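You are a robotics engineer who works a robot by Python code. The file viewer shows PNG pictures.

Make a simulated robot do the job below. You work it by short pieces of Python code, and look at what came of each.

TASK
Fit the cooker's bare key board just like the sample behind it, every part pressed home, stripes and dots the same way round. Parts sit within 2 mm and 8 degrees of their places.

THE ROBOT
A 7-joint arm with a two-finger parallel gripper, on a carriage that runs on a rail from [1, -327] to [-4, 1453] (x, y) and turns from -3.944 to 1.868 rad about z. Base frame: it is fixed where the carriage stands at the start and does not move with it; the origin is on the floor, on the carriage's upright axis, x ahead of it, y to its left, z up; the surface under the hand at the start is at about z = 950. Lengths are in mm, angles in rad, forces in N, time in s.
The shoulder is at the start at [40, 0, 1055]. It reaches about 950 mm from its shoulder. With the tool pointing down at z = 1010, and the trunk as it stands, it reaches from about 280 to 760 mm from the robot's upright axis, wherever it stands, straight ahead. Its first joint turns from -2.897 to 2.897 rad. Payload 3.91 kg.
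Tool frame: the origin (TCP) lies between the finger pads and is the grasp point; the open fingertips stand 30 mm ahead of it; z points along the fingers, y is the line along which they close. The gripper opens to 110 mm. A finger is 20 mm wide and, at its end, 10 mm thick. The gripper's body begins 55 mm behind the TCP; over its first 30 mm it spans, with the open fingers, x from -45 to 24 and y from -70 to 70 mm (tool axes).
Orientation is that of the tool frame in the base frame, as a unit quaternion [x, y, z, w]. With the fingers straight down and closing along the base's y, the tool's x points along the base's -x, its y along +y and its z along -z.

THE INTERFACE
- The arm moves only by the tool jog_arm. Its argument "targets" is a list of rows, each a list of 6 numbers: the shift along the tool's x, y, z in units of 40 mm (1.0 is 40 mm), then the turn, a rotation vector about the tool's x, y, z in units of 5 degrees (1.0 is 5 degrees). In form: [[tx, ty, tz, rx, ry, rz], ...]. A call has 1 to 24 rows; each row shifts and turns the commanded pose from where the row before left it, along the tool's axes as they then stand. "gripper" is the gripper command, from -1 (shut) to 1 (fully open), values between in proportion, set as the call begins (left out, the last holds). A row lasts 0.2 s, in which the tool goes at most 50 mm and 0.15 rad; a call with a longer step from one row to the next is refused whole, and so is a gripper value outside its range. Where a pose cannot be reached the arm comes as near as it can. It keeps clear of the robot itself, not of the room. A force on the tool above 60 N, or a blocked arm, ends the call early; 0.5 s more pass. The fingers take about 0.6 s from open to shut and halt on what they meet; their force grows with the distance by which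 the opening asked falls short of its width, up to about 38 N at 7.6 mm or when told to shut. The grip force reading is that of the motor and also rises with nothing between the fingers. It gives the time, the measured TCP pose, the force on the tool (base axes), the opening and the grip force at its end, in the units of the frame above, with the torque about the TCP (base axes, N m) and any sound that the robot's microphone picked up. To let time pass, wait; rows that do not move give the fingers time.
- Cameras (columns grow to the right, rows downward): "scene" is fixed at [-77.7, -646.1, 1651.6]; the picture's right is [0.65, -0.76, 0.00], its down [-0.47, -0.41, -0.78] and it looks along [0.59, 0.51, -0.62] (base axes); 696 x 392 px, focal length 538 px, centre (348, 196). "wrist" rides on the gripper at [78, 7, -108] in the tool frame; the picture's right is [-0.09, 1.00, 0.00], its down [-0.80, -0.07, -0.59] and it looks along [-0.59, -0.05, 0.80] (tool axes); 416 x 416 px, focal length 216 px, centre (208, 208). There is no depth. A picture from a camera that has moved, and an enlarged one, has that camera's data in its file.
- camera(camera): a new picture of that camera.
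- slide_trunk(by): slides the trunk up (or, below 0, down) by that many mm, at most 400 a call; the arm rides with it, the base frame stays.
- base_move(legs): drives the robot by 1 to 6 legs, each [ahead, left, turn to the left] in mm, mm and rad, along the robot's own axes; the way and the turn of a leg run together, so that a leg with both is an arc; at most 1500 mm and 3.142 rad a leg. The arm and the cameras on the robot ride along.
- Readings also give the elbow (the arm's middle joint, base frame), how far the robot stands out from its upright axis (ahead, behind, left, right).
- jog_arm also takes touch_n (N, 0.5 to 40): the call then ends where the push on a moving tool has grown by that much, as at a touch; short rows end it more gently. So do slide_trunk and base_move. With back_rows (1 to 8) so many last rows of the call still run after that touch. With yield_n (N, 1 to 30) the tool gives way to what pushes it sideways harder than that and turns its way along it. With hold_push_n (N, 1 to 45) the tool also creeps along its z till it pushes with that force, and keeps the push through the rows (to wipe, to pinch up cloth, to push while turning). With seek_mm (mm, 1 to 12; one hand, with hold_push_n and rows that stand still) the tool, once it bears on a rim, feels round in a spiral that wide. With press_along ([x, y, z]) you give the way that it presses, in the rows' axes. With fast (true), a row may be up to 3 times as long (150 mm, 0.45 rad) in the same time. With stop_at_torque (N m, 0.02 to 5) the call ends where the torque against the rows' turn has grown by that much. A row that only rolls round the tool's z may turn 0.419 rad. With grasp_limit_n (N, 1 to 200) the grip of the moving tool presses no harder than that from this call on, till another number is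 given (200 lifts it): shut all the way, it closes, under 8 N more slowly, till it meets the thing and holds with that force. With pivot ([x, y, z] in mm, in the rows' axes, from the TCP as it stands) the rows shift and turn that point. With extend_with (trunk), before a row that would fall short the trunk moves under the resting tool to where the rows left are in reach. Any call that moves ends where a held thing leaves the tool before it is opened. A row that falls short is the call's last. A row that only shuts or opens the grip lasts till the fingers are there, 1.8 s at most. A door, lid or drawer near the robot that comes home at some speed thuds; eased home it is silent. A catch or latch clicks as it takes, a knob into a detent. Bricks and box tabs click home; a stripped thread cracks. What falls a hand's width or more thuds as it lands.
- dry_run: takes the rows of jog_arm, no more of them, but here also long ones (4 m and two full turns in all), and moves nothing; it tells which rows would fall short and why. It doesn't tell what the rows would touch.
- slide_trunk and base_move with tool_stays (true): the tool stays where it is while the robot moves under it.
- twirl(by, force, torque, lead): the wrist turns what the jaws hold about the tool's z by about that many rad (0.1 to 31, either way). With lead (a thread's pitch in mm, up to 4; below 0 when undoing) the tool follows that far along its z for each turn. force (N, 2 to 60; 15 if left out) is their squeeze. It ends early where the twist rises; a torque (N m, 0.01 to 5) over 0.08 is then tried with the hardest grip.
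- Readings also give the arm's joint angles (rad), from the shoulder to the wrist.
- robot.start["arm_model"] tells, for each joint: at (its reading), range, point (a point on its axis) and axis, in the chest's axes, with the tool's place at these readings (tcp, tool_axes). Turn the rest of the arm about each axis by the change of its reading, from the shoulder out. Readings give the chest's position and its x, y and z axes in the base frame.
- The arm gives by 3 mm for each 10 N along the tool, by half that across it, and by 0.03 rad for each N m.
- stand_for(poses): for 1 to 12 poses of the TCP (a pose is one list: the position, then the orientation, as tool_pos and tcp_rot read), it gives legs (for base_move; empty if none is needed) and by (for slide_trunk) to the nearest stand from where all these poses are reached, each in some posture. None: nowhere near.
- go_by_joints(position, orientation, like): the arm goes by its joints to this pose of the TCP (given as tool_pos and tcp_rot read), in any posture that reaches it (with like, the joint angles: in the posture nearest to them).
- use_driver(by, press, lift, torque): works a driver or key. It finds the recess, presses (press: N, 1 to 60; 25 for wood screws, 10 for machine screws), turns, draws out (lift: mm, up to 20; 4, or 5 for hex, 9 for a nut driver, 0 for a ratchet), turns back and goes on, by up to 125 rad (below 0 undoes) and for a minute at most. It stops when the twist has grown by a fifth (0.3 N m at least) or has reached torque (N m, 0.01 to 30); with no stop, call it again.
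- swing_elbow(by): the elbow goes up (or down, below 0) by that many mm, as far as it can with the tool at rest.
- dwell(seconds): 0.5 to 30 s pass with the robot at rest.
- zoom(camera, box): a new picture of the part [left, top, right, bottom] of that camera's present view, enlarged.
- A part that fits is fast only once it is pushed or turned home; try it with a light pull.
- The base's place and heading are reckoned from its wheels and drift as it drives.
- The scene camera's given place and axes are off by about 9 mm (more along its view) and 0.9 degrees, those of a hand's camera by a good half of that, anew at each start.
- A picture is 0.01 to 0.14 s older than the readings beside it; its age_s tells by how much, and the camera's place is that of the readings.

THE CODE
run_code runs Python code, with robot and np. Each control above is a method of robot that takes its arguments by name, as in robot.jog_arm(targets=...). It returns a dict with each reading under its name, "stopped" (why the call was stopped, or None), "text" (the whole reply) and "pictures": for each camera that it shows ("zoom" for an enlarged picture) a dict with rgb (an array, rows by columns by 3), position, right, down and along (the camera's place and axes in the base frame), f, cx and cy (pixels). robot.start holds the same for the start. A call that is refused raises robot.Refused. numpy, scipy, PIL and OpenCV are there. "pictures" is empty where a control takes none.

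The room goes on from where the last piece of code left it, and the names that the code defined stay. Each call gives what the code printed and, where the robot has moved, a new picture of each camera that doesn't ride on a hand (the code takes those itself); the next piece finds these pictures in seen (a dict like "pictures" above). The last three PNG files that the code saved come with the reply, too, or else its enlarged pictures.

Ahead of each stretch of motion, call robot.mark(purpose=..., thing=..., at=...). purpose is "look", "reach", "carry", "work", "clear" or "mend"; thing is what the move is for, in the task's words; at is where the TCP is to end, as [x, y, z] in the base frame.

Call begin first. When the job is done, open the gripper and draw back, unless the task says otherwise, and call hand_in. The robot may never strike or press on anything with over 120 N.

Request:
begin()

```text
The code runs in /workdir/runs/start0.
clock: 0.0
tool_pos: [411.7, -274.9, 1251.3]
tcp_rot: [0.0, 1.0, -0.001, 0.0]
ft_force: [0.1, -0.5, 0.0]
torque: [0.03, 0.01, -0.02]
gripper_width: 109.7
finger_force: 0.1
joint angles: [0.923, 0.178, 0.342, 1.414, -0.059, 1.56, -0.585]
elbow: [110.8, -71.7, 1423.8]
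trunk travel left (down, up): [-500.0, 90.0]
robot x, y, heading: [-1.5, 1.8, -0.005]
stands out: [465.0, 209.0, 1663.0, 538.0]
chest position: [0.9, -0.4, 1055.3]
chest axes: [[1.0, 0.0, 0.0], [0.0, 1.0, 0.0], [0.0, 0.0, 1.0]]
at 0 s; pictures: scene
```

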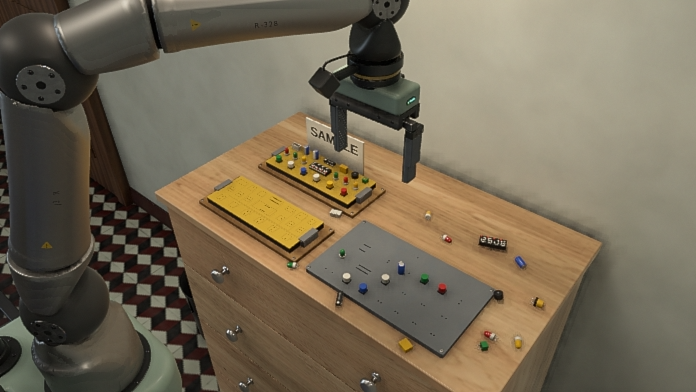

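```python
import numpy as np, cv2, json
from PIL import Image
print({k:(v if k not in('pictures',) else list(v)) for k,v in robot.start.items()})
def sv(p,n): Image.fromarray(p['rgb']).save(n)
z1=robot.zoom(camera='scene',box=[250,105,400,225]); 
print(z1.keys(), {k:v for k,v in z1['pictures']['zoom'].items() if k!='rgb'}, z1['pictures']['zoom']['rgb'].shape)
z2=robot.zoom(camera='scene',box=[190,165,350,275])
w=robot.camera(camera='wrist')
sv(z1['pictures']['zoom'],'a.png');sv(z2['pictures']['zoom'],'b.png');sv(w['pictures']['wrist'],'c.png')
print({k:v for k,v in w['pictures']['wrist'].items() if k!='rgb'})
```

```text
{'stopped': None, 'text': 'clock: 0.0\ntool_pos: [411.7, -274.9, 1251.3]\ntcp_rot: [0.0, 1.0, -0.001, 0.0]\nft_force: [0.1, -0.5, 0.0]\ntorque: [0.03, 0.01, -0.02]\ngripper_width: 109.7\nfinger_force: 0.1\njoint angles: [0.923, 0.178, 0.342, 1.414, -0.059, 1.56, -0.585]\nelbow: [110.8, -71.7, 1423.8]\ntrunk travel left (down, up): [-500.0, 90.0]\nrobot x, y, heading: [-1.5, 1.8, -0.005]\nstands out: [465.0, 209.0, 1663.0, 538.0]\nchest position: [0.9, -0.4, 1055.3]\nchest axes: [[1.0, 0.0, 0.0], [0.0, 1.0, 0.0], [0.0, 0.0, 1.0]]', 'clock': 0.0, 'tool_pos': [411.7, -274.9, 1251.3], 'tcp_rot': [0.0, 1.0, -0.001, 0.0], 'ft_force': [0.1, -0.5, 0.0], 'torque': [0.03, 0.01, -0.02], 'gripper_width': 109.7, 'finger_force': 0.1, 'joint angles': [0.923, 0.178, 0.342, 1.414, -0.059, 1.56, -0.585], 'elbow': [110.8, -71.7, 1423.8], 'trunk travel left (down, up)': [-500.0, 90.0], 'robot x, y, heading': [-1.5, 1.8, -0.005], 'stands out': [465.0, 209.0, 1663.0, 538.0], 'chest position': [0.9, -0.4, 1055.3], 'chest axes': [[1.0, 0.0, 0.0], [0.0, 1.0, 0.0], [0.0, 0.0, 1.0]], 'pictures': ['scene', 'wrist'], 'arm_model': {'at': [0.92363, 0.1775, 0.34261, 1.41284, -0.05934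, 1.5612, -0.58521], 'range': [[-2.86234, 2.86234], [-1.46608, 2.05949], [-2.56563, 2.56563], [0.03491, 2.56563], [-2.86234, 2.86234], [-2.00713, 2.00713], [-3.00197, 3.00197]], 'point': [[40.0, 0.0, -160.0], [40.0, 0.0, 0.0], [52.1, -16.1, 112.2], [111.7, -73.8, 367.7], [206.8, -139.5, 404.4], [410.8, -274.8, 402.1], [410.8, -274.8, 332.1]], 'axis': [[0.0, 0.0, -1.0], [0.7978, 0.603, 0.0], [0.1065, -0.1408, 0.9843], [0.552, 0.8317, 0.0593], [0.8335, -0.5525, -0.0094], [0.5525, 0.8335, 0.0], [0.0002, -0.0001, -1.0]], 'slides': [False, False, False, False, False, False, False], 'tcp': [410.9, -274.8, 197.1], 'tool_axes': [[-1.0, 0.0002, -0.0002], [0.0002, 1.0, -0.0001], [0.0002, -0.0001, -1.0]]}}
dict_keys(['stopped', 'text', '3.27 times; it has an f, cx and cy of its own', 'pictures']) {'position': array([ -77.7, -646.1, 1651.6]), 'right': array([ 0.6529, -0.7574,  0.    ]), 'down': array([-0.4733, -0.408 , -0.7807]), 'along': array([ 0.5913,  0.5097, -0.6249]), 'f': 1759.1, 'cx': 423.1, 'cy': 297.3, 'age_s': 0.088} (392, 696, 3)
{'position': array([ 333.6, -268.1, 1361.2]), 'right': array([0.0866, 0.9962, 0.001 ]), 'down': array([ 0.801 , -0.0703,  0.5946]), 'along': array([ 0.5924, -0.0507, -0.804 ]), 'f': 216.0, 'cx': 208.0, 'cy': 208.0, 'age_s': 0.022}
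at 0 s; pictures: a.png, b.png, c.png
```

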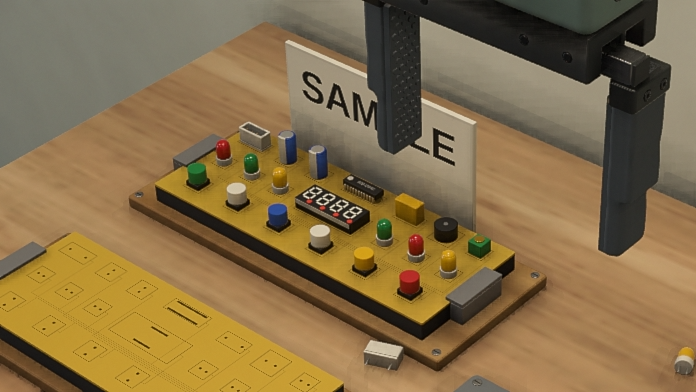

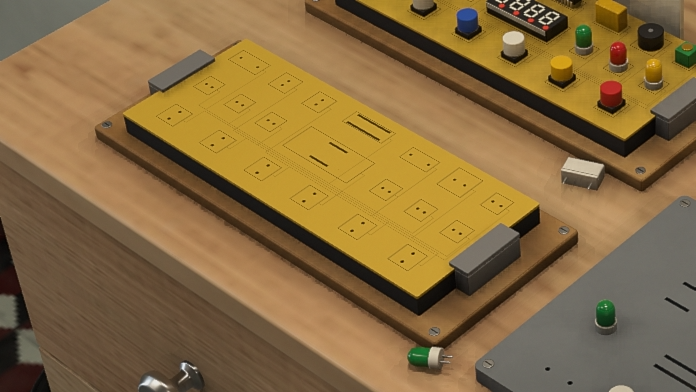

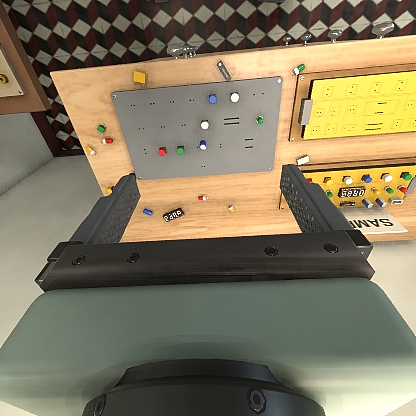

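```python
def Z(cam,box,name=None):
    p=robot.zoom(camera=cam,box=[int(b) for b in box])['pictures']['zoom']
    if name: sv(p,name)
    return p
S0=robot.start['pictures']['scene']; W0=w['pictures']['wrist']
zs1=Z('scene',[262,128,342,186],'a.png')
zs2=Z('scene',[310,150,390,208],'b.png')
zs3=Z('scene',[280,215,400,320],'c.png')
print(zs1['f'],zs2['f'],zs3['f'])
```

```text
3639.6 3639.6 2010.4
at 0 s; pictures: a.png, b.png, c.png
```

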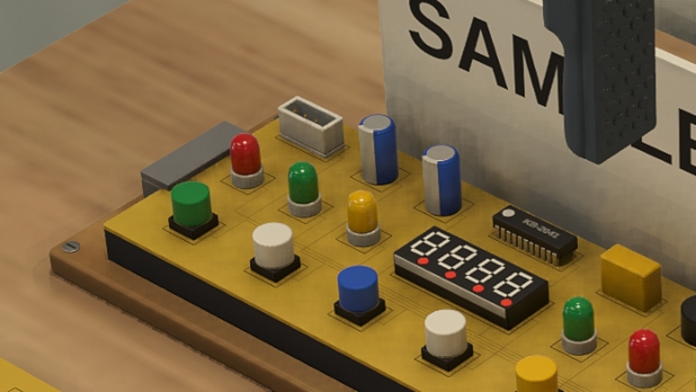

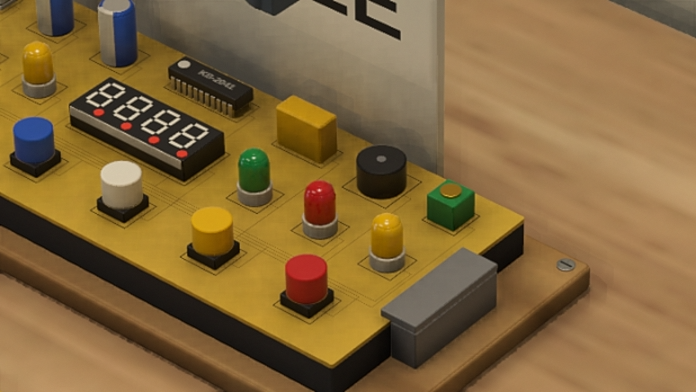

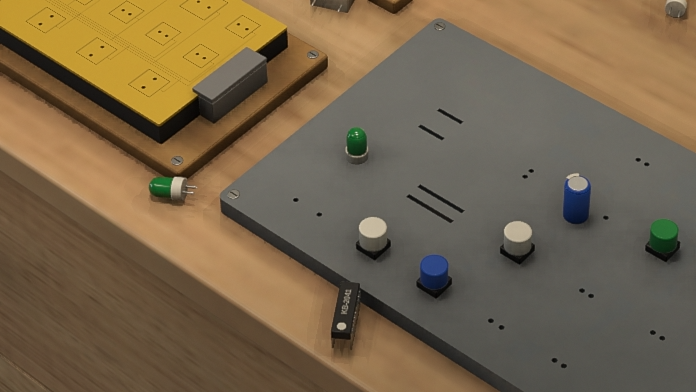

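```python
zs4=Z('scene',[415,200,545,280],'a.png')
zs5=Z('scene',[450,280,570,360],'b.png')
zs6=Z('scene',[350,245,470,360],'c.png')
```

```text
at 0 s; pictures: a.png, b.png, c.png
```

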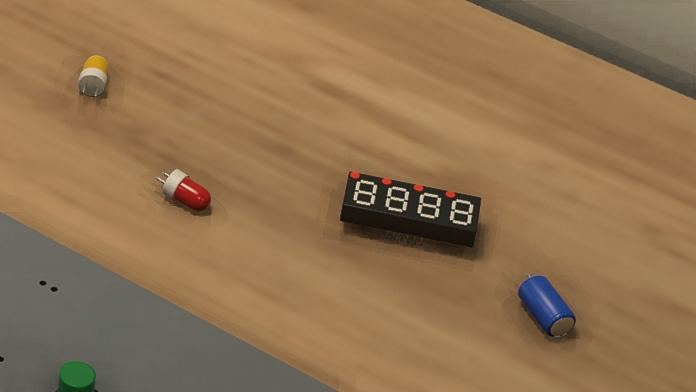

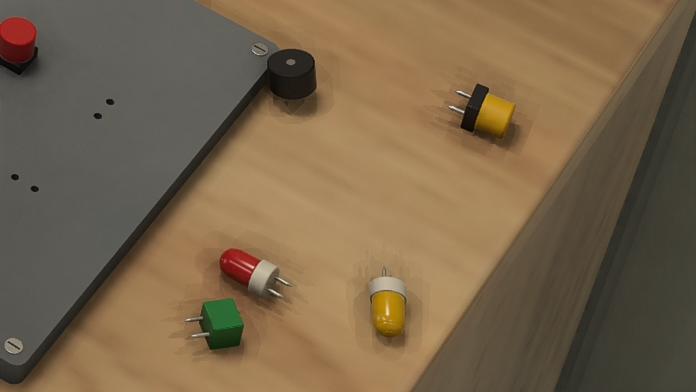

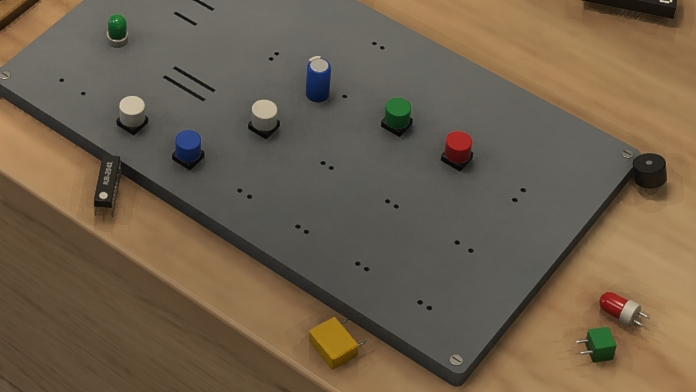

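```python
import time, pickle
from scipy.spatial.transform import Rotation as Rot
SZ={'scene':(696,392,538.,348.,196.),'wrist':(416,416,216.,208.,208.)}
t=time.time()
p=Z('wrist',[100,100,169,169]); print(p['f'],p['cx'],p['cy'],p['rgb'].shape,time.time()-t)
p=Z('wrist',[100,100,152,152]); print(p['f'],p['cx'],p['cy'],p['rgb'].shape,time.time()-t)
p=Z('scene',[100,100,216,165]); print(p['f'],p['cx'],p['cy'],p['rgb'].shape,time.time()-t)
p=Z('scene',[100,100,216,160]); print(p['f'],p['cx'],p['cy'],p['rgb'].shape,time.time()-t)
r=robot.zoom(camera='wrist',box=[100.5,100.25,169.5,169.25]); p=r['pictures']['zoom']; print(p['f'],p['cx'],p['cy'],r['text'])
import os; print(os.listdir('.'), os.cpu_count())
```

```text
1302.5 651.1 651.1 (416, 416, 3) 0.6978130340576172
1728.3 864.0 864.0 (416, 416, 3) 1.1818342208862305
3231.0 1488.0 577.0 (392, 696, 3) 1.7968571186065674
3231.0 1488.0 592.0 (392, 696, 3) 2.386033535003662
1302.5 648.1 649.9 6.03 times; it has an f, cx and cy of its own
['now.json', '.link', '.new', 'a.png', '.mark', 'c.png', '.shown', 'printed.txt', 'pics', 'b.png'] 2
at 0 s; pictures: 013_zoom.png, 014_zoom.png, 015_zoom.png
```

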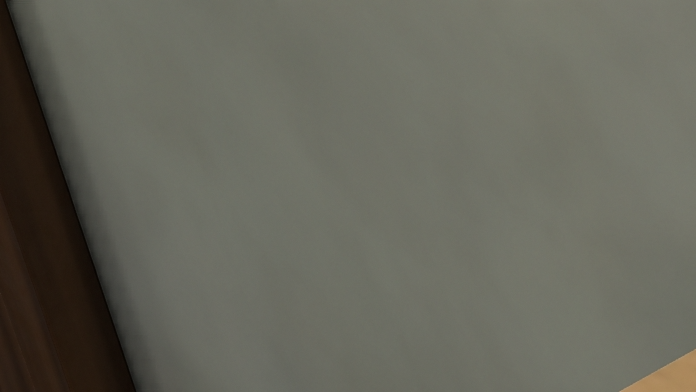

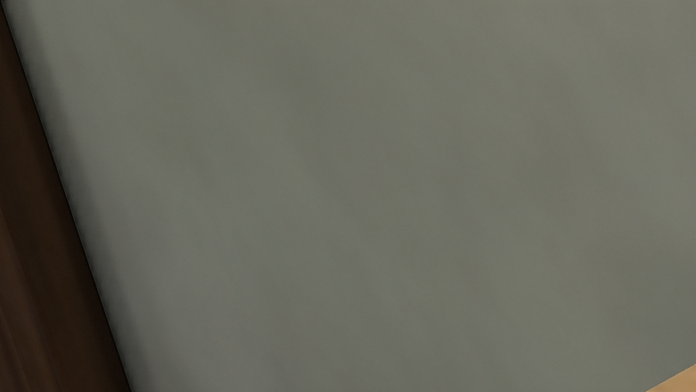

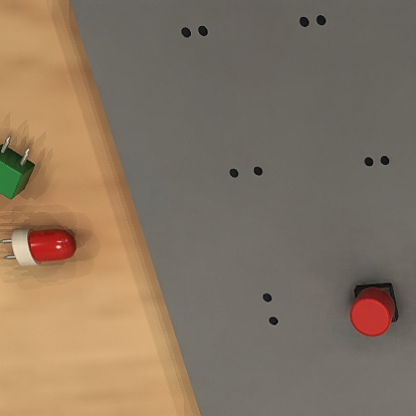

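```python
def mosaic(cam,box,k=6):
    W,H,_,cx0,cy0=SZ[cam]
    tw,th=W/k,H/k
    nx=int(np.ceil((box[2]-box[0])/tw-1e-6)); ny=int(np.ceil((box[3]-box[1])/th-1e-6))
    x0=min(max(0,(box[0]+box[2])/2-nx*tw/2),W-nx*tw); y0=min(max(0,(box[1]+box[3])/2-ny*th/2),H-ny*th)
    x0=np.floor(x0*k+1e-6)/k; y0=np.floor(y0*k+1e-6)/k
    img=np.zeros((ny*H,nx*W,3),np.uint8)
    for j in range(ny):
        for i in range(nx):
            b=[x0+i*tw,y0+j*th,min(W,x0+(i+1)*tw),min(H,y0+(j+1)*th)]
            p=robot.zoom(camera=cam,box=[float(v) for v in b])['pictures']['zoom']
            img[j*H:(j+1)*H,i*W:(i+1)*W]=p['rgb']
            if i==0 and j==0: out={kk:p[kk] for kk in p if kk!='rgb'}
    out['rgb']=img; out['cam']=cam
    return out
SM0=mosaic('scene',[140,100,604,392])
print(SM0['rgb'].shape,SM0['f'],SM0['cx'],SM0['cy'])
WM0=mosaic('wrist',[69.34,30,416,238])
print(WM0['rgb'].shape,WM0['f'],WM0['cx'],WM0['cy'])
os.makedirs('d',exist_ok=True)
pickle.dump((SM0,WM0),open('d/m0.pkl','wb'))
sv(SM0,'a.png'); sv(WM0,'b.png')
```

```text
(1960, 2784, 3) 3227.7 1247.1 783.4
(1248, 2080, 3) 1295.0 831.4 1067.3
at 0 s; pictures: none, as the robot has not moved
```

```python
F0={'scene':538.0,'wrist':216.0}
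def mosaic(cam,box,k=6,reps=1):
    W,H,f0,cx0,cy0=SZ[cam]
    tw,th=(116.,65.) if cam=='scene' else (69.,69.)
    if k!=6: tw,th=np.floor(W/k),np.floor(H/k)
    box=[max(0,int(np.floor(box[0]))),max(0,int(np.floor(box[1]))),min(W,int(np.ceil(box[2]))),min(H,int(np.ceil(box[3])))]
    sx,sy=tw-1,th-1
    nx=max(1,int(np.ceil((box[2]-box[0]-1)/sx))); ny=max(1,int(np.ceil((box[3]-box[1]-1)/sy)))
    ow,oh=int((box[2]-box[0])*k),int((box[3]-box[1])*k)
    f=f0*k; cx=(cx0-box[0])*k; cy=(cy0-box[1])*k
    acc=np.zeros((oh,ow,3),np.float32); wt=np.zeros((oh,ow),np.float32)
    for j in range(ny):
        for i in range(nx):
          for _ in range(reps):
            x=min(box[0]+i*sx,W-tw); y=min(box[1]+j*sy,H-th)
            p=robot.zoom(camera=cam,box=[x,y,x+tw,y+th])['pictures']['zoom']
            s=min(W/tw,H/th)
            # exact scale from the box
            pcx=W/2+(cx0-(x+tw/2))*s; pcy=H/2+(cy0-(y+th/2))*s
            if abs(pcx-p['cx'])>0.6 or abs(pcy-p['cy'])>0.6: pcx,pcy=p['cx'],p['cy']; s=p['f']/f0
            a=k/s
            M=np.array([[a,0,cx-a*pcx+0.5*a-0.5],[0,a,cy-a*pcy+0.5*a-0.5]])
            m=np.zeros((H,W),np.float32); m[1:-1,1:-1]=1; m+=1e-3
            mm=cv2.warpAffine(m,M,(ow,oh),flags=cv2.INTER_LINEAR)
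            acc+=cv2.warpAffine(p['rgb'].astype(np.float32),M,(ow,oh),flags=cv2.INTER_CUBIC,borderMode=cv2.BORDER_REPLICATE)*mm[...,None]; wt+=mm
    out={kk:np.array(p[kk],float) for kk in('position','right','down','along')}
    out.update(rgb=np.clip(acc/np.maximum(wt,1e-6)[...,None],0,255).astype(np.uint8),f=f,cx=cx,cy=cy,cam=cam)
    return out
for b in ([10,10,126,75],[500,300,616,365]):
    p=Z('scene',b); print(p['f'],p['cx'],p['cy'], 348+(348-b[0]-58)*6,196+(196-b[1]-32.5)*6)
for b in ([10,10,79,79],[300,300,369,369]):
    p=Z('wrist',b); s=416/69; print(p['f'],p['cx'],p['cy'],216*s,208+(208-b[0]-34.5)*s)
SM0=mosaic('scene',[145,105,604,392]); WM0=mosaic('wrist',[45,35,416,242])
pickle.dump((SM0,WM0),open('d/m0.pkl','wb'))
sv(SM0,'d/s0.png'); sv(WM0,'d/w0.png'); print(os.getcwd())
```

```text
3231.0 2028.0 1117.0 2028 1117.0
3231.0 -912.0 -623.0 -912 -623.0
1302.5 1193.7 1193.7 1302.2608695652175 1193.7391304347825
1302.5 -554.7 -554.7 1302.2608695652175 -554.6666666666666
/workdir/runs/start0
at 0 s; pictures: none, as the robot has not moved
```

View /workdir/runs/start0/d/s0.png

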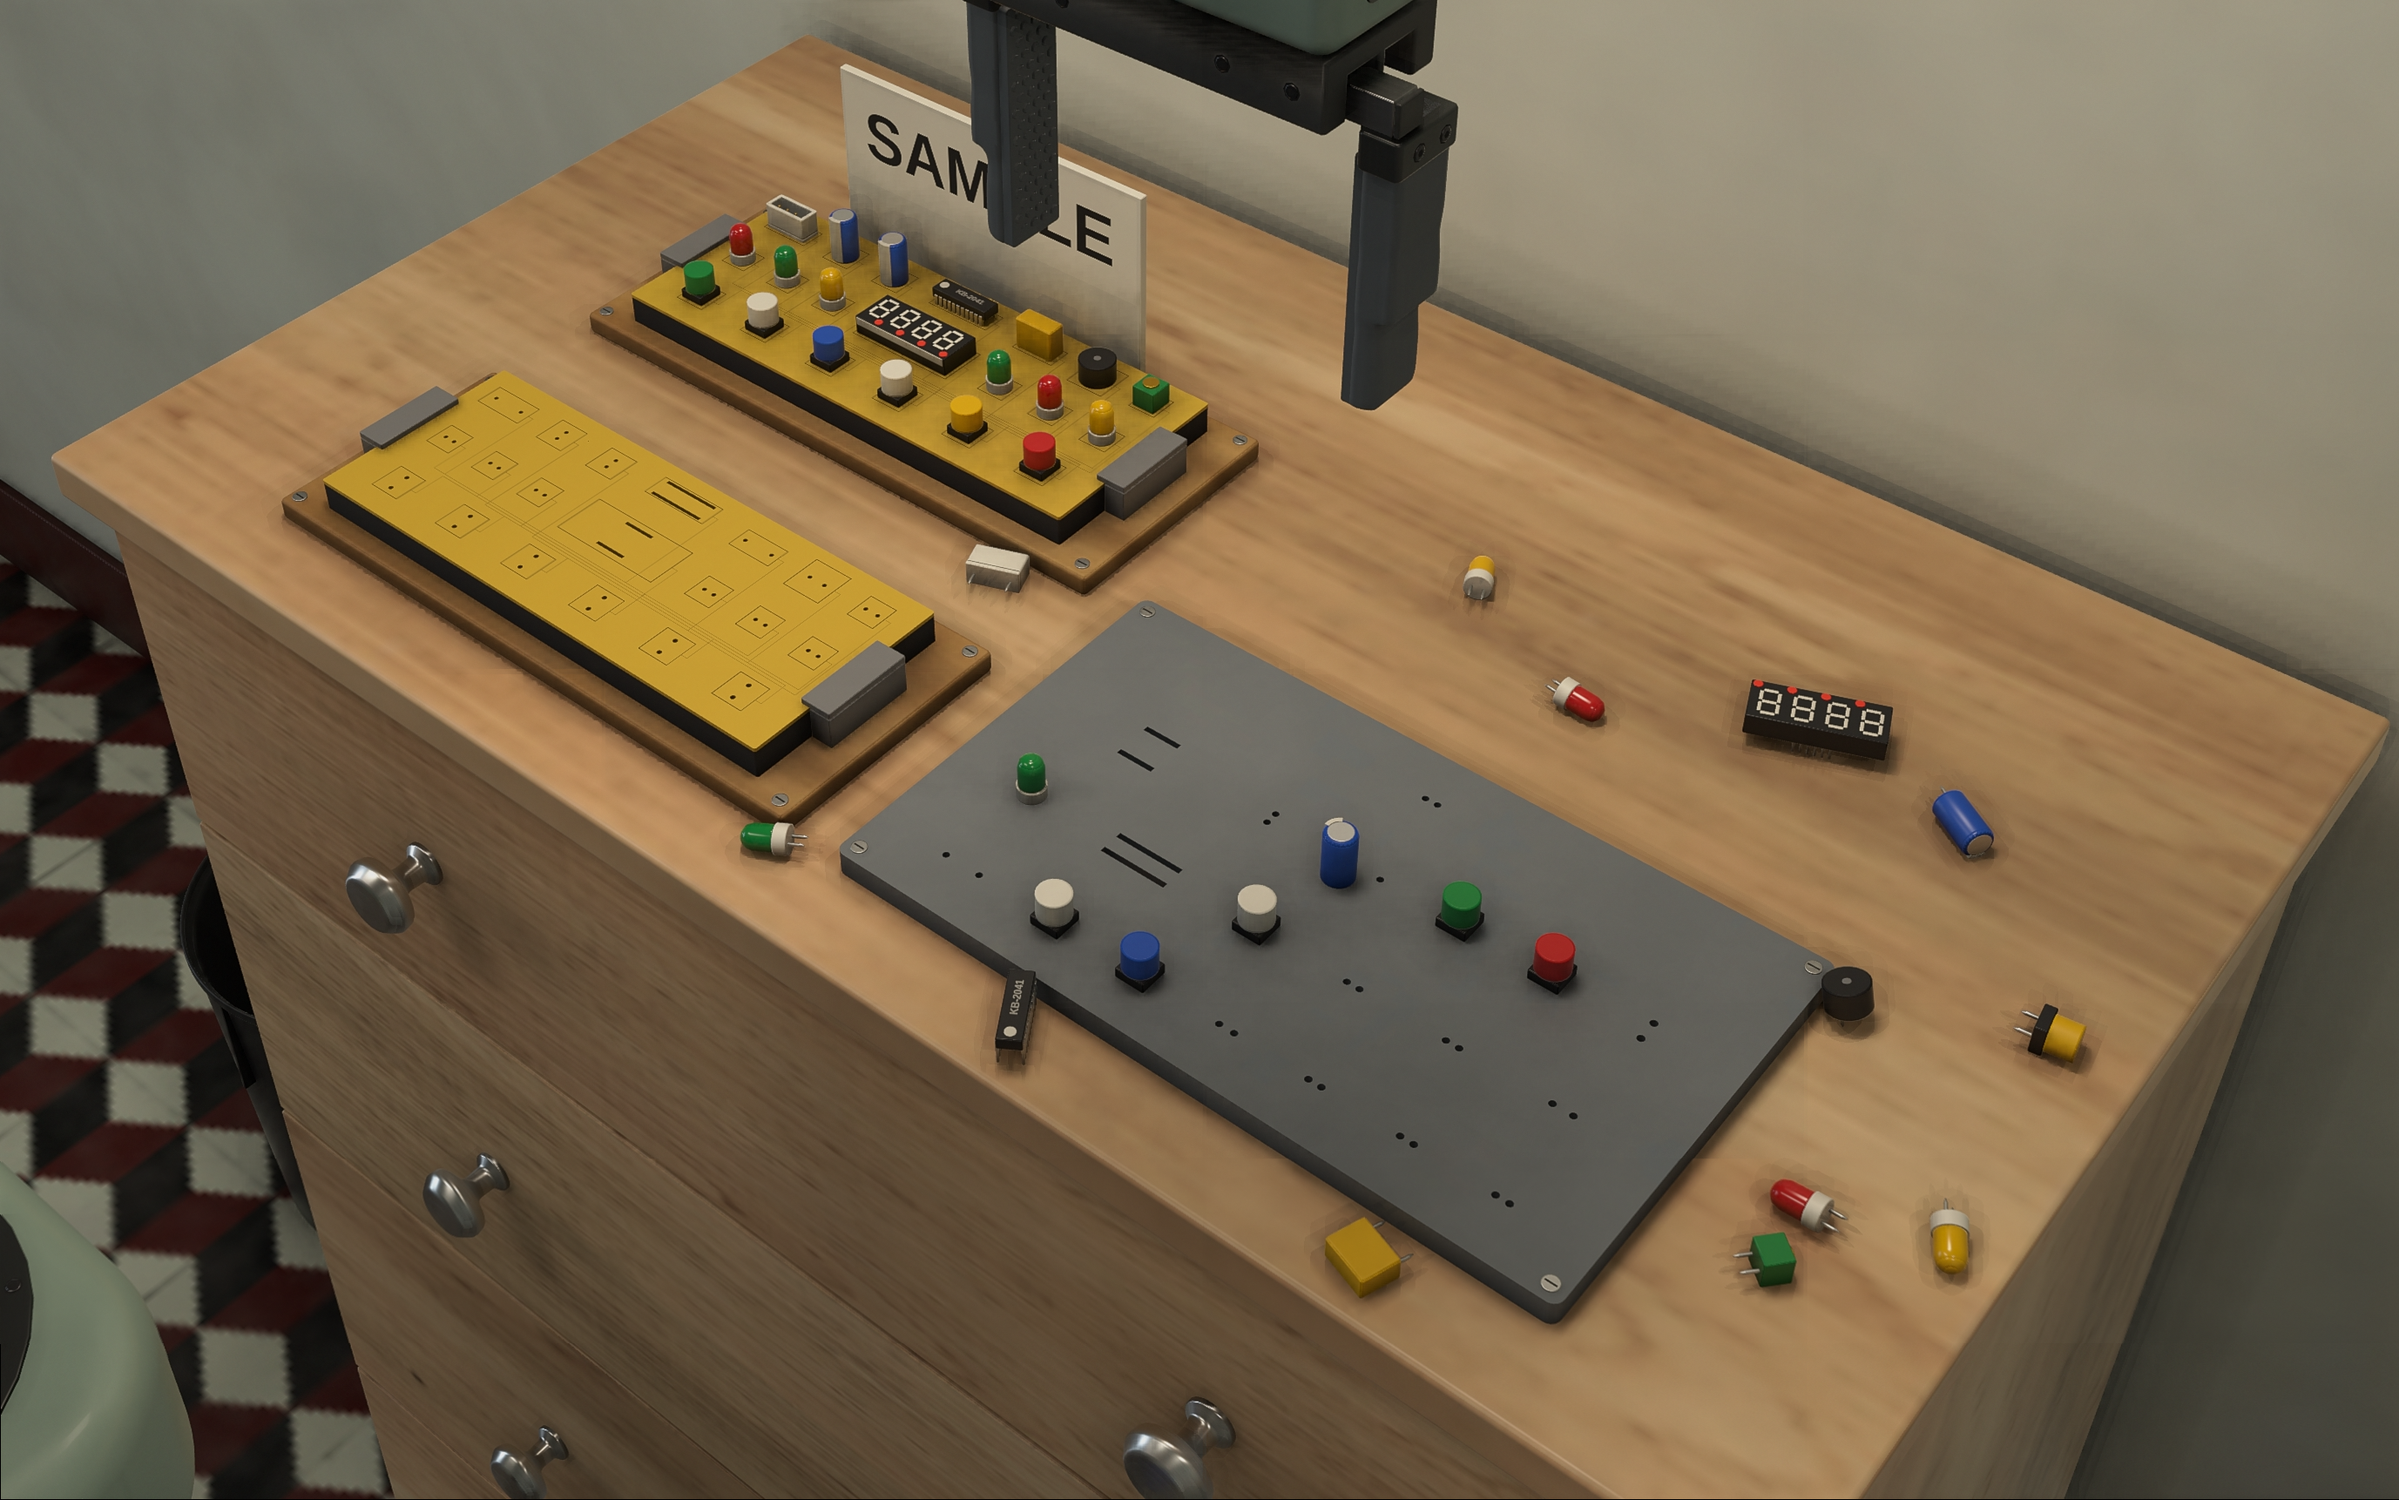

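View /workdir/runs/start0/d/w0.png

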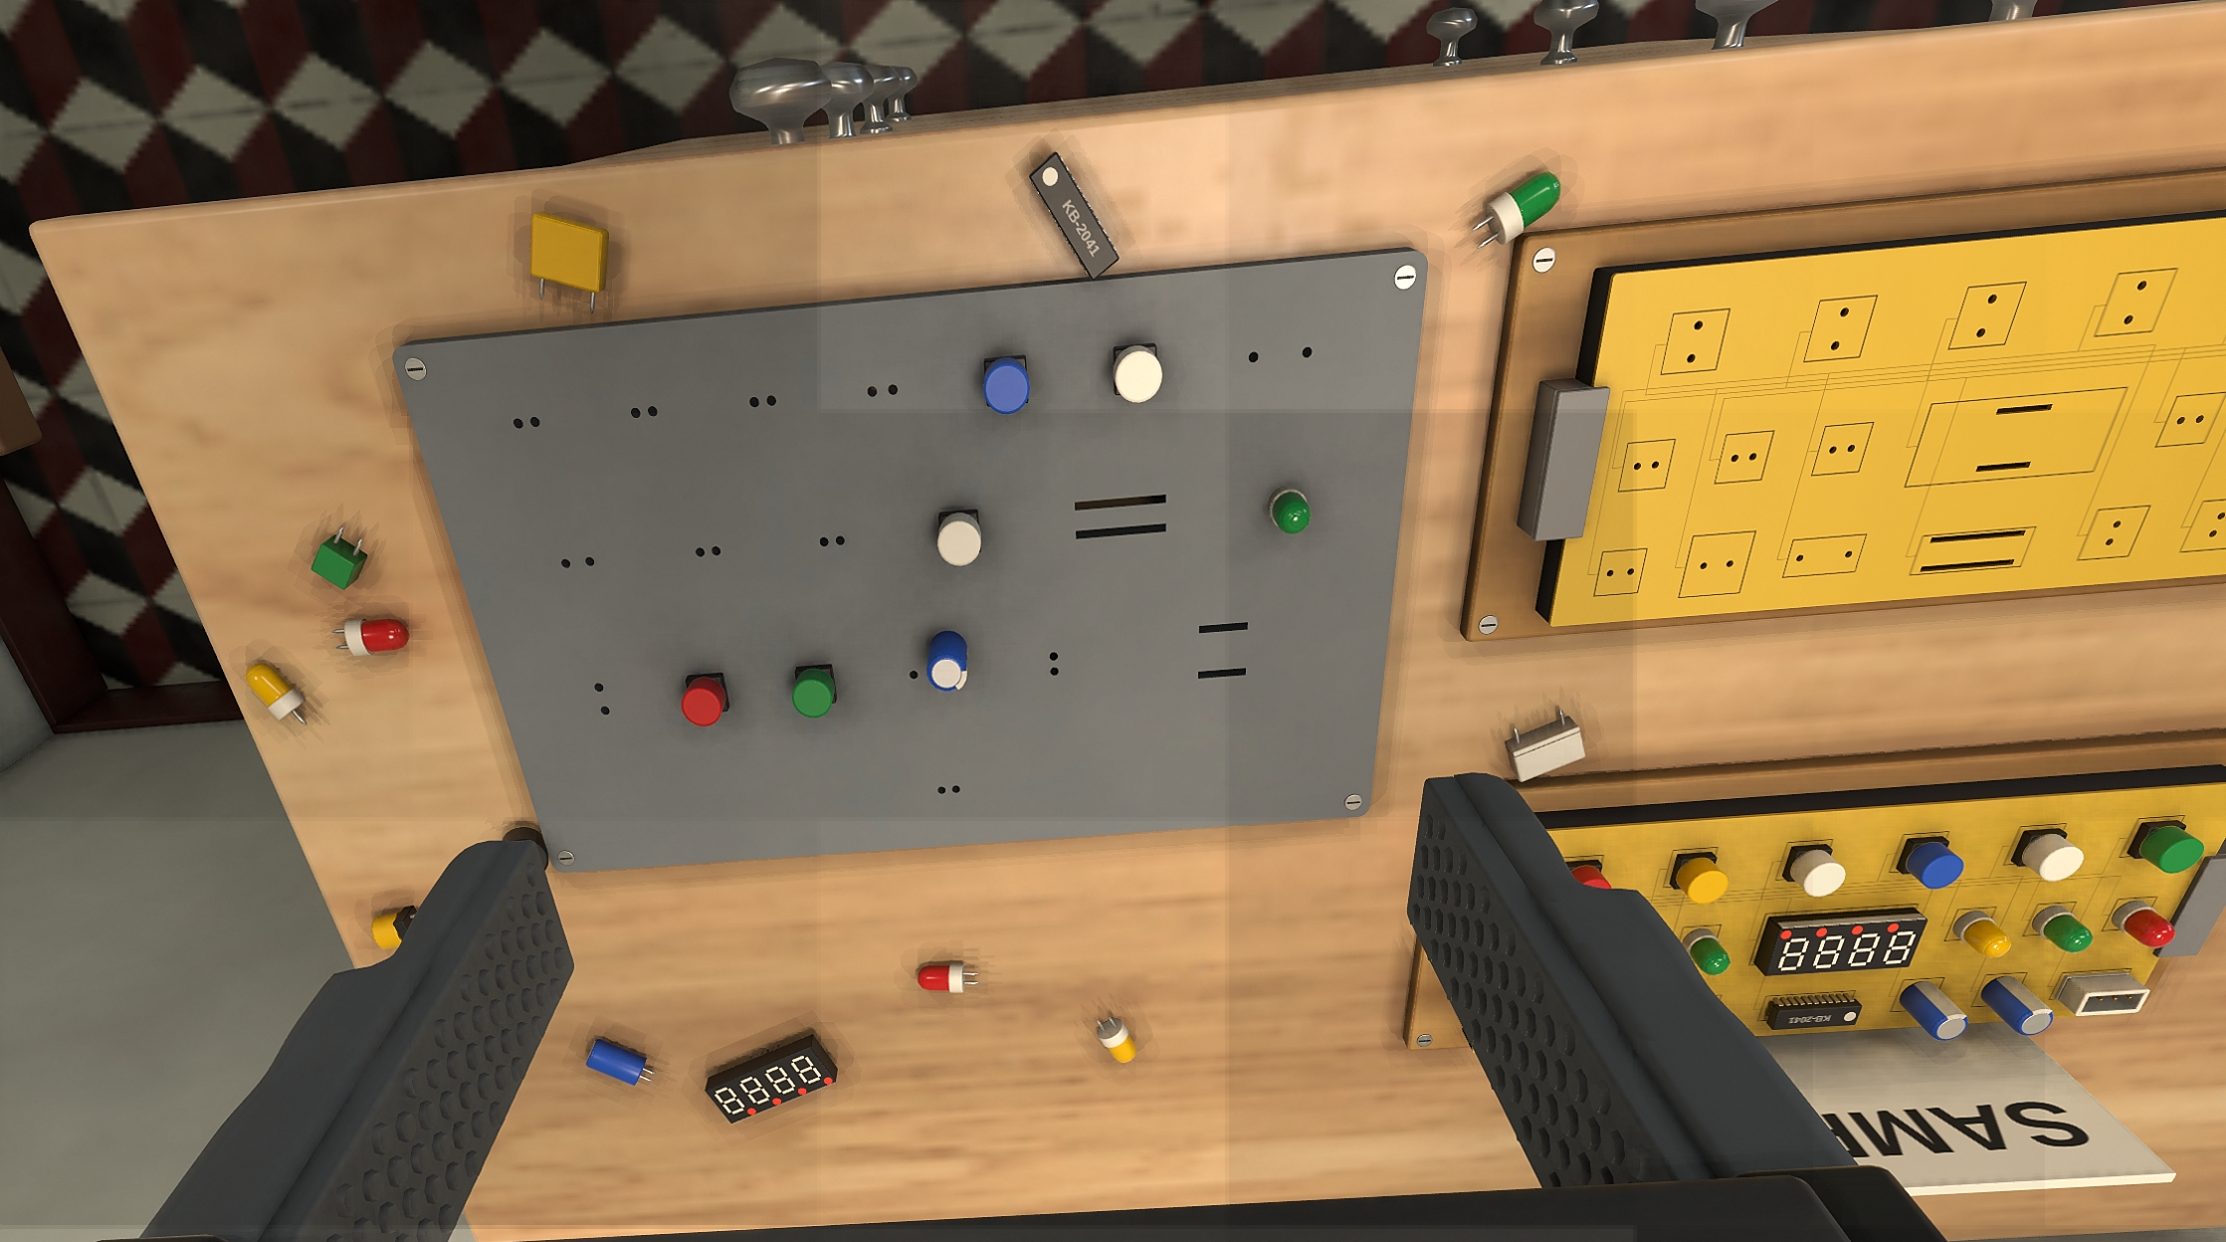

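```python
SZ={'scene':(696,392,538.5,348.,196.),'wrist':(416,416,216.04,208.,208.)}
SM0['f']=538.5*6; WM0['f']=216.04*6
def camR(p):
    M=np.stack([p['right'],p['down'],p['along']],1).astype(float)
    U,_,Vt=np.linalg.svd(M); return U@Vt
def ray(p,u,v):
    d=camR(p)@np.array([(u-p['cx'])/p['f'],(v-p['cy'])/p['f'],1.]); return d/np.linalg.norm(d)
def proj(p,P):
    q=(np.asarray(P,float)-p['position'])@camR(p)
    return np.stack([p['cx']+p['f']*q[...,0]/q[...,2],p['cy']+p['f']*q[...,1]/q[...,2]],-1)
def onz(p,u,v,z):
    d=ray(p,u,v); return p['position']+d*(z-p['position'][2])/d[2]
def tri(obs):
    A=np.zeros((3,3));b=np.zeros(3)
    for p,u,v in obs:
        d=ray(p,u,v); M=np.eye(3)-np.outer(d,d); A+=M; b+=M@p['position']
    X=np.linalg.solve(A,b)
    return X,[float(np.linalg.norm(np.cross(X-p['position'],ray(p,u,v)))) for p,u,v in obs]
def blob(p,u,v,r=9,dark=True):
    g=p['rgb'].astype(np.float32).mean(2)
    for it in range(3):
        x0,y0=int(round(u))-r,int(round(v))-r
        if x0<0 or y0<0 or x0+2*r+1>g.shape[1] or y0+2*r+1>g.shape[0]: return None
        a=g[y0:y0+2*r+1,x0:x0+2*r+1]
        if not dark: a=-a
        bg=np.percentile(a,75); lo=np.percentile(a,2)
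        wgt=np.clip((bg-a)/(bg-lo+1e-6),0,1)
        n,lab=cv2.connectedComponents((wgt>0.5).astype(np.uint8))
        if n<2: return None
        yy,xx=np.mgrid[0:2*r+1,0:2*r+1]
        best=min(range(1,n),key=lambda i:np.hypot(xx[lab==i].mean()+x0+.5-u,yy[lab==i].mean()+y0+.5-v)+(1e3 if (lab==i).sum()<4 else 0))
        m=cv2.dilate((lab==best).astype(np.uint8),np.ones((3,3)))>0
        ww=np.clip((wgt-0.25)/0.5,0,1)*m
        u,v=(ww*xx).sum()/ww.sum()+x0+.5,(ww*yy).sum()/ww.sum()+y0+.5
    return float(u),float(v),float(ww.sum())
ks=2754/2418
# name: scene(display px), wrist px
tray={'t1a':((953,861),(1307,352)),'t1b':((986,882),(1253,357)),
't2a':((1228,1032),(893,389)),'t2b':((1243,1041),(872,391)),
't3a':((1318,1087),(771,400)),'t3b':((1331,1095),(754,402)),
't4a':((1411,1145),(652,411)),'t4b':((1424,1153),(635,412)),
't5a':((1507,1204),(535,421)),'t5b':((1521,1213),(518,423)),
't6a':((1357,989),(840,540)),'t6b':((1370,996),(824,542)),
't7a':((1457,1048),(716,550)),'t7b':((1470,1056),(700,552)),
't8a':((1564,1112),(589,561)),'t8b':((1585,1124),(565,563)),
't9a':((1277,828),(1053,656)),'t9b':((1285,820),(1054,671)),
't10':((1391,886),(913,674)),
't11a':((1653,1046),(599,687)),'t11b':((1666,1031),(605,710)),
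't12a':((1436,805),(956,789)),'t12b':((1448,811),(941,790))}
board={'b_btn6a':((738,702),(1698,325)),'b_btn6b':((754,690),(1691,358)),
'b_btn5a':((664,657),(1844,312)),'b_btn5b':((680,645),(1835,345)),
'b_btn4a':((592,613),(1992,299)),'b_btn4b':((609,602),(1981,332)),
'b_btn3a':((523,571),(2141,285)),'b_btn3b':((540,561),(2128,319)),
'b_led6a':((813,655),(1655,464)),'b_led6b':((825,661),(1637,466)),
'b_led5a':((760,623),(1752,456)),'b_led5b':((772,630),(1734,458)),
'b_led4a':((709,593),(1851,448)),'b_led4b':((720,600),(1833,449)),
'b_led3a':((539,492),(2199,419)),'b_led3b':((550,499),(2180,420)),
'b_trima':((871,612),(1630,571)),'b_trimb':((885,620),(1610,573)),
'b_buzza':((817,580),(1730,563)),'b_buzzb':((834,590),(1703,565)),
'b_filma':((750,544),(1848,554)),'b_filmb':((778,560),(1799,558)),
'b_cap2a':((611,469),(2116,524)),'b_cap2b':((620,463),(2113,541))}
OBS0={}
for n,(s,wv) in {**tray,**board}.items():
    a=blob(SM0,s[0]*ks,s[1]*ks,7); b=blob(WM0,*wv,8)
    X,e=tri([(SM0,*a[:2]),(WM0,*b[:2])]); OBS0[n]=(a[:2],b[:2])
    print(n,np.round(X,1),np.round(e,2),round(a[2]),round(b[2]))
```

```text
t1a [ 403.4 -180.   950.6] [0.27 0.27] 42 75
t1b [ 403.3 -195.2  951.2] [0.24 0.24] 42 75
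t2a [ 402.6 -298.2  954.7] [0.34 0.34] 52 73
t2b [ 402.5 -304.2  954.8] [0.39 0.39] 52 73
t3a [ 402.5 -333.3  955.4] [0.66 0.66] 58 73
t3b [ 402.5 -338.2  955.5] [0.71 0.71] 58 73
t4a [ 402.5 -367.8  956. ] [1.01 1.01] 58 73
t4b [ 402.5 -372.8  956. ] [1.05 1.05] 60 73
t5a [ 402.5 -402.2  956.5] [1.36 1.36] 61 72
t5b [ 402.5 -407.2  956.5] [1.41 1.41] 62 70
t6a [ 442.2 -319.2  956.1] [0.44 0.44] 49 61
t6b [ 442.2 -324.2  956.2] [0.49 0.49] 50 61
t7a [ 442.1 -357.4  956.7] [0.85 0.85] 54 57
t7b [ 442.1 -362.4  956.7] [0.92 0.92] 54 58
t8a [ 442.2 -396.6  957.1] [1.3 1.3] 58 58
t8b [ 442.2 -404.1  957.2] [1.39 1.39] 59 58
t9a [ 483.2 -256.2  955.6] [0.28 0.28] 41 51
t9b [ 488.1 -256.3  955.8] [0.31 0.31] 40 48
t10 [ 485.3 -301.7  956.8] [0.19 0.19] 45 49
t11a [ 481.3 -404.   957.9] [1.42 1.42] 63 55
t11b [ 489.2 -403.9  958.1] [1.43 1.43] 61 53
t12a [ 525.7 -291.9  957.9] [0.05 0.05] 39 42
t12b [ 525.7 -296.8  958. ] [0.14 0.14] 39 40
b_btn6a [404.8 -75.  958.7] [0.21 0.21] 22 51
b_btn6b [412.9 -75.  958.7] [0.31 0.31] 21 48
b_btn5a [405.6 -35.  956.4] [0.11 0.11] 20 52
b_btn5b [413.8 -34.8 956.2] [0.02 0.02] 20 50
b_btn4a [406.3   5.4 954. ] [0.49 0.49] 19 53
b_btn4b [414.6   5.6 954. ] [0.4 0.4] 19 50
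b_btn3a [407.   45.9 952.1] [0.99 0.99] 18 53
b_btn3b [415.3  46.2 951.8] [0.9 0.9] 17 51
b_led6a [440.3 -78.5 958.9] [0.65 0.65] 17 35
b_led6b [440.1 -83.8 959.3] [0.67 0.67] 16 36
b_led5a [441.1 -49.8 956.8] [0.48 0.48] 15 36
b_led5b [441.  -55.2 957.2] [0.51 0.51] 16 36
b_led4a [441.9 -21.  954.8] [0.23 0.23] 15 36
b_led4b [441.8 -26.3 955.2] [0.31 0.31] 16 35
b_led3a [444.4  80.3 948.9] [1.01 1.01] 13 39
b_led3b [444.2  74.9 949.1] [0.93 0.93] 14 40
b_trima [470.5 -79.1 959.3] [1.02 1.02] 16 32
b_trimb [470.1 -85.6 959.9] [1.02 1.02] 16 30
b_buzza [471.7 -48.2 956.6] [0.86 0.86] 15 31
b_buzzb [471.4 -56.4 957.3] [0.91 0.91] 16 30
b_filma [473.2 -11.1 953.5] [0.57 0.57] 14 31
b_filmb [472.6 -26.4 954.8] [0.71 0.71] 14 31
b_cap2a [473.4  70.6 947.8] [0.47 0.47] 13 33
b_cap2b [478.7  70.8 947.6] [0.4 0.4] 13 32
at 0 s; pictures: none, as the robot has not moved
```

```python
from scipy.optimize import least_squares
def pose_of(r): return np.array(r['tool_pos'],float),Rot.from_quat(r['tcp_rot']).as_matrix()
P0,R0=pose_of(robot.start)
HE_R0=R0.T@camR(WM0); HE_t0=R0.T@(WM0['position']-P0)
print(HE_t0,HE_R0.T, WM0['position'],W0['position'],robot.start['pictures']['wrist']['position'])
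SC_R0=camR(SM0); SC_t0=SM0['position'].copy()
def mk(p,R,t):
    q=dict(p); q.update(right=R[:,0],down=R[:,1],along=R[:,2],position=t); return q
names=list(OBS0)
def unpack(x):
    S=mk(SM0,Rot.from_rotvec(x[0:3]).as_matrix()@SC_R0,SC_t0+x[3:6])
    Wc=mk(WM0,R0@Rot.from_rotvec(x[6:9]).as_matrix()@HE_R0,P0+R0@(HE_t0+x[9:12]))
    X=np.array([[x[14+2*i],x[15+2*i],x[12] if n[0]=='t' else x[13]] for i,n in enumerate(names)])
    return S,Wc,X
def res(x):
    S,Wc,X=unpack(x)
    a=proj(S,X)-np.array([OBS0[n][0] for n in names]); b=proj(Wc,X)-np.array([OBS0[n][1] for n in names])
    return np.r_[a.ravel()/0.3,b.ravel()/0.3,x[0:3]/0.009,x[3:6]/6,x[6:9]/0.005,x[9:12]/3]
x=np.zeros(14+2*len(names)); x[12]=956;x[13]=960
for i,n in enumerate(names): x[14+2*i:16+2*i]=onz(WM0,*OBS0[n][1],956)[:2]
s=least_squares(res,x,x_scale='jac'); x=s.x
print(np.round(x[:14],4), np.sqrt(np.mean(s.fun[:-12]**2))*0.3)
C=np.linalg.inv(s.jac.T@s.jac); print(np.round(np.sqrt(np.diag(C))[:16],4))
Sc,Wc,X=unpack(x)
for n,Xi in zip(names,X): print(n,np.round(Xi,2))
```

```text
[  78.1           6.58018662 -109.91338019] [[-0.08663519  0.99623556 -0.00301   ]
 [-0.80096077 -0.07144962 -0.59443822]
 [-0.59241556 -0.04908838  0.80413565]] [ 333.6 -268.1 1361.2] [ 333.6 -268.1 1361.2] [ 333.6 -268.1 1361.2]
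[ 1.410000e-02  5.200000e-03 -1.280000e-02  1.372800e+00 -3.903000e+00
 -3.255700e+00  8.200000e-03 -3.100000e-03 -2.500000e-03  3.433000e-01
  9.742000e-01 -8.159000e-01  9.566857e+02  9.705867e+02] 0.043488585683372764
[9.0000e-04 9.0000e-04 4.1000e-03 4.5901e+00 4.4500e+00 3.6674e+00
 7.0000e-04 1.8000e-03 4.1000e-03 2.8402e+00 2.8266e+00 2.7548e+00
 5.6156e+00 5.4895e+00 3.2783e+00 3.2650e+00]
t1a [ 403.34 -183.56  956.69]
t1b [ 403.3  -198.43  956.69]
t2a [ 403.14 -300.07  956.69]
t2b [ 403.13 -306.02  956.69]
t3a [ 403.08 -335.05  956.69]
t3b [ 403.07 -340.    956.69]
t4a [ 403.02 -369.57  956.69]
t4b [ 403.03 -374.55  956.69]
t5a [ 402.99 -404.07  956.69]
t5b [ 402.98 -409.02  956.69]
t6a [ 443.12 -321.16  956.69]
t6b [ 443.11 -326.09  956.69]
t7a [ 443.04 -359.35  956.69]
t7b [ 443.04 -364.32  956.69]
t8a [ 442.97 -398.68  956.69]
t8b [ 442.97 -406.2   956.69]
t9a [ 484.34 -258.37  956.69]
t9b [ 489.31 -258.38  956.69]
t10 [ 486.75 -303.68  956.69]
t11a [ 482.61 -406.28  956.69]
t11b [ 490.52 -406.27  956.69]
t12a [ 527.95 -293.86  956.69]
t12b [ 527.95 -298.79  956.69]
b_btn6a [403.09 -83.2  970.59]
b_btn6b [411.02 -83.23 970.59]
b_btn5a [403.16 -45.58 970.59]
b_btn5b [411.08 -45.59 970.59]
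b_btn4a [403.23  -7.94 970.59]
b_btn4b [411.16  -7.94 970.59]
b_btn3a [403.29  29.72 970.59]
b_btn3b [411.22  29.7  970.59]
b_led6a [437.78 -86.72 970.59]
b_led6b [437.76 -91.69 970.59]
b_led5a [437.82 -59.98 970.59]
b_led5b [437.83 -64.93 970.59]
b_led4a [437.86 -33.22 970.59]
b_led4b [437.88 -38.19 970.59]
b_led3a [438.05  59.91 970.59]
b_led3b [438.    54.92 970.59]
b_trima [467.48 -87.27 970.59]
b_trimb [467.44 -93.23 970.59]
b_buzza [467.53 -58.75 970.59]
b_buzzb [467.51 -66.27 970.59]
b_filma [467.56 -24.85 970.59]
b_filmb [467.54 -38.74 970.59]
b_cap2a [465.25  49.45 970.59]
b_cap2b [470.23  49.45 970.59]
at 0 s; pictures: none, as the robot has not moved
```

```python
def crop(p,P=None,uv=None,half=60,s=3):
    if uv is None: uv=proj(p,P)
    x0,y0=int(uv[0]-half),int(uv[1]-half)
    M=np.array([[s,0,-x0*s+(s-1)/2],[0,s,-y0*s+(s-1)/2]],float)
    q=dict(p); q['rgb']=cv2.warpAffine(p['rgb'],M,(int(2*half*s),int(2*half*s)),flags=cv2.INTER_CUBIC)
    q['f']=p['f']*s;q['cx']=(p['cx']-x0)*s;q['cy']=(p['cy']-y0)*s; q['org']=(x0,y0,s)
    return q
def sheet(ims,ncol,name):
    ims=[i['rgb'] if isinstance(i,dict) else i for i in ims]
    h=max(i.shape[0] for i in ims);w_=max(i.shape[1] for i in ims)
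    nr=(len(ims)+ncol-1)//ncol; o=np.zeros((nr*h,ncol*w_,3),np.uint8)
    for k,i in enumerate(ims): o[(k//ncol)*h:(k//ncol)*h+i.shape[0],(k%ncol)*w_:(k%ncol)*w_+i.shape[1]]=i
    Image.fromarray(o).save(name)
loose={'conn':((1005,570),(1545,750)),'ledG':((775,845),(1520,207)),'ic':((1023,1020),(1073,215)),'film':((1375,1266),(569,255)),
'ledY1':((1491,582),(1116,1040)),'ledR1':((1590,704),(945,977)),'disp':((1833,726),(772,1076)),'capL':((1978,829),(617,1062)),
'buzz':((1862,1002),(523,850)),'btnY':((2072,1043),(397,927)),'ledR2':((1818,1214),(375,636)),'trim':((1785,1270),(339,560)),'ledY2':((1965,1250),(275,692)),'capT':((1350,860),(947,660))}
LP={}
ims=[]
for n,(s_,w_) in loose.items():
    Xp,e=tri([(Sc,s_[0]*ks,s_[1]*ks),(Wc,*w_)]); LP[n]=Xp; print(n,np.round(Xp,1),np.round(e,1))
    ims+= [crop(Sc,Xp,half=62,s=3),crop(Wc,Xp,half=62,s=3)]
sheet(ims[:16],4,'d/p1.png'); sheet(ims[16:],4,'d/p2.png')
```

```text
conn [530.5 -95.8 954.6] [0.1 0.1]
ledG [ 373.8 -128.4  952.3] [0.2 0.2]
ic [ 365.2 -247.4  957.7] [0.1 0.1]
film [ 363.5 -384.5  951.7] [0. 0.]
ledY1 [ 641.4 -241.5  953.8] [0.1 0.1]
ledR1 [ 607.1 -305.8  953.4] [0.3 0.3]
disp [ 647.6 -379.4  956.3] [0.8 0.8]
capL [ 637.3 -440.5  953.2] [0.1 0.1]
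buzz [ 538.5 -448.   958.1] [0.3 0.3]
btnY [ 567.9 -505.5  954.6] [0.3 0.3]
ledR2 [ 461.6 -475.3  952.2] [0. 0.]
trim [ 437.3 -477.6  952.7] [0.1 0.1]
ledY2 [ 476.9 -514.7  952.8] [0. 0.]
capT [ 478.7 -291.9  967.9] [0.2 0.2]
at 0 s; pictures: p1.png, p2.png
```

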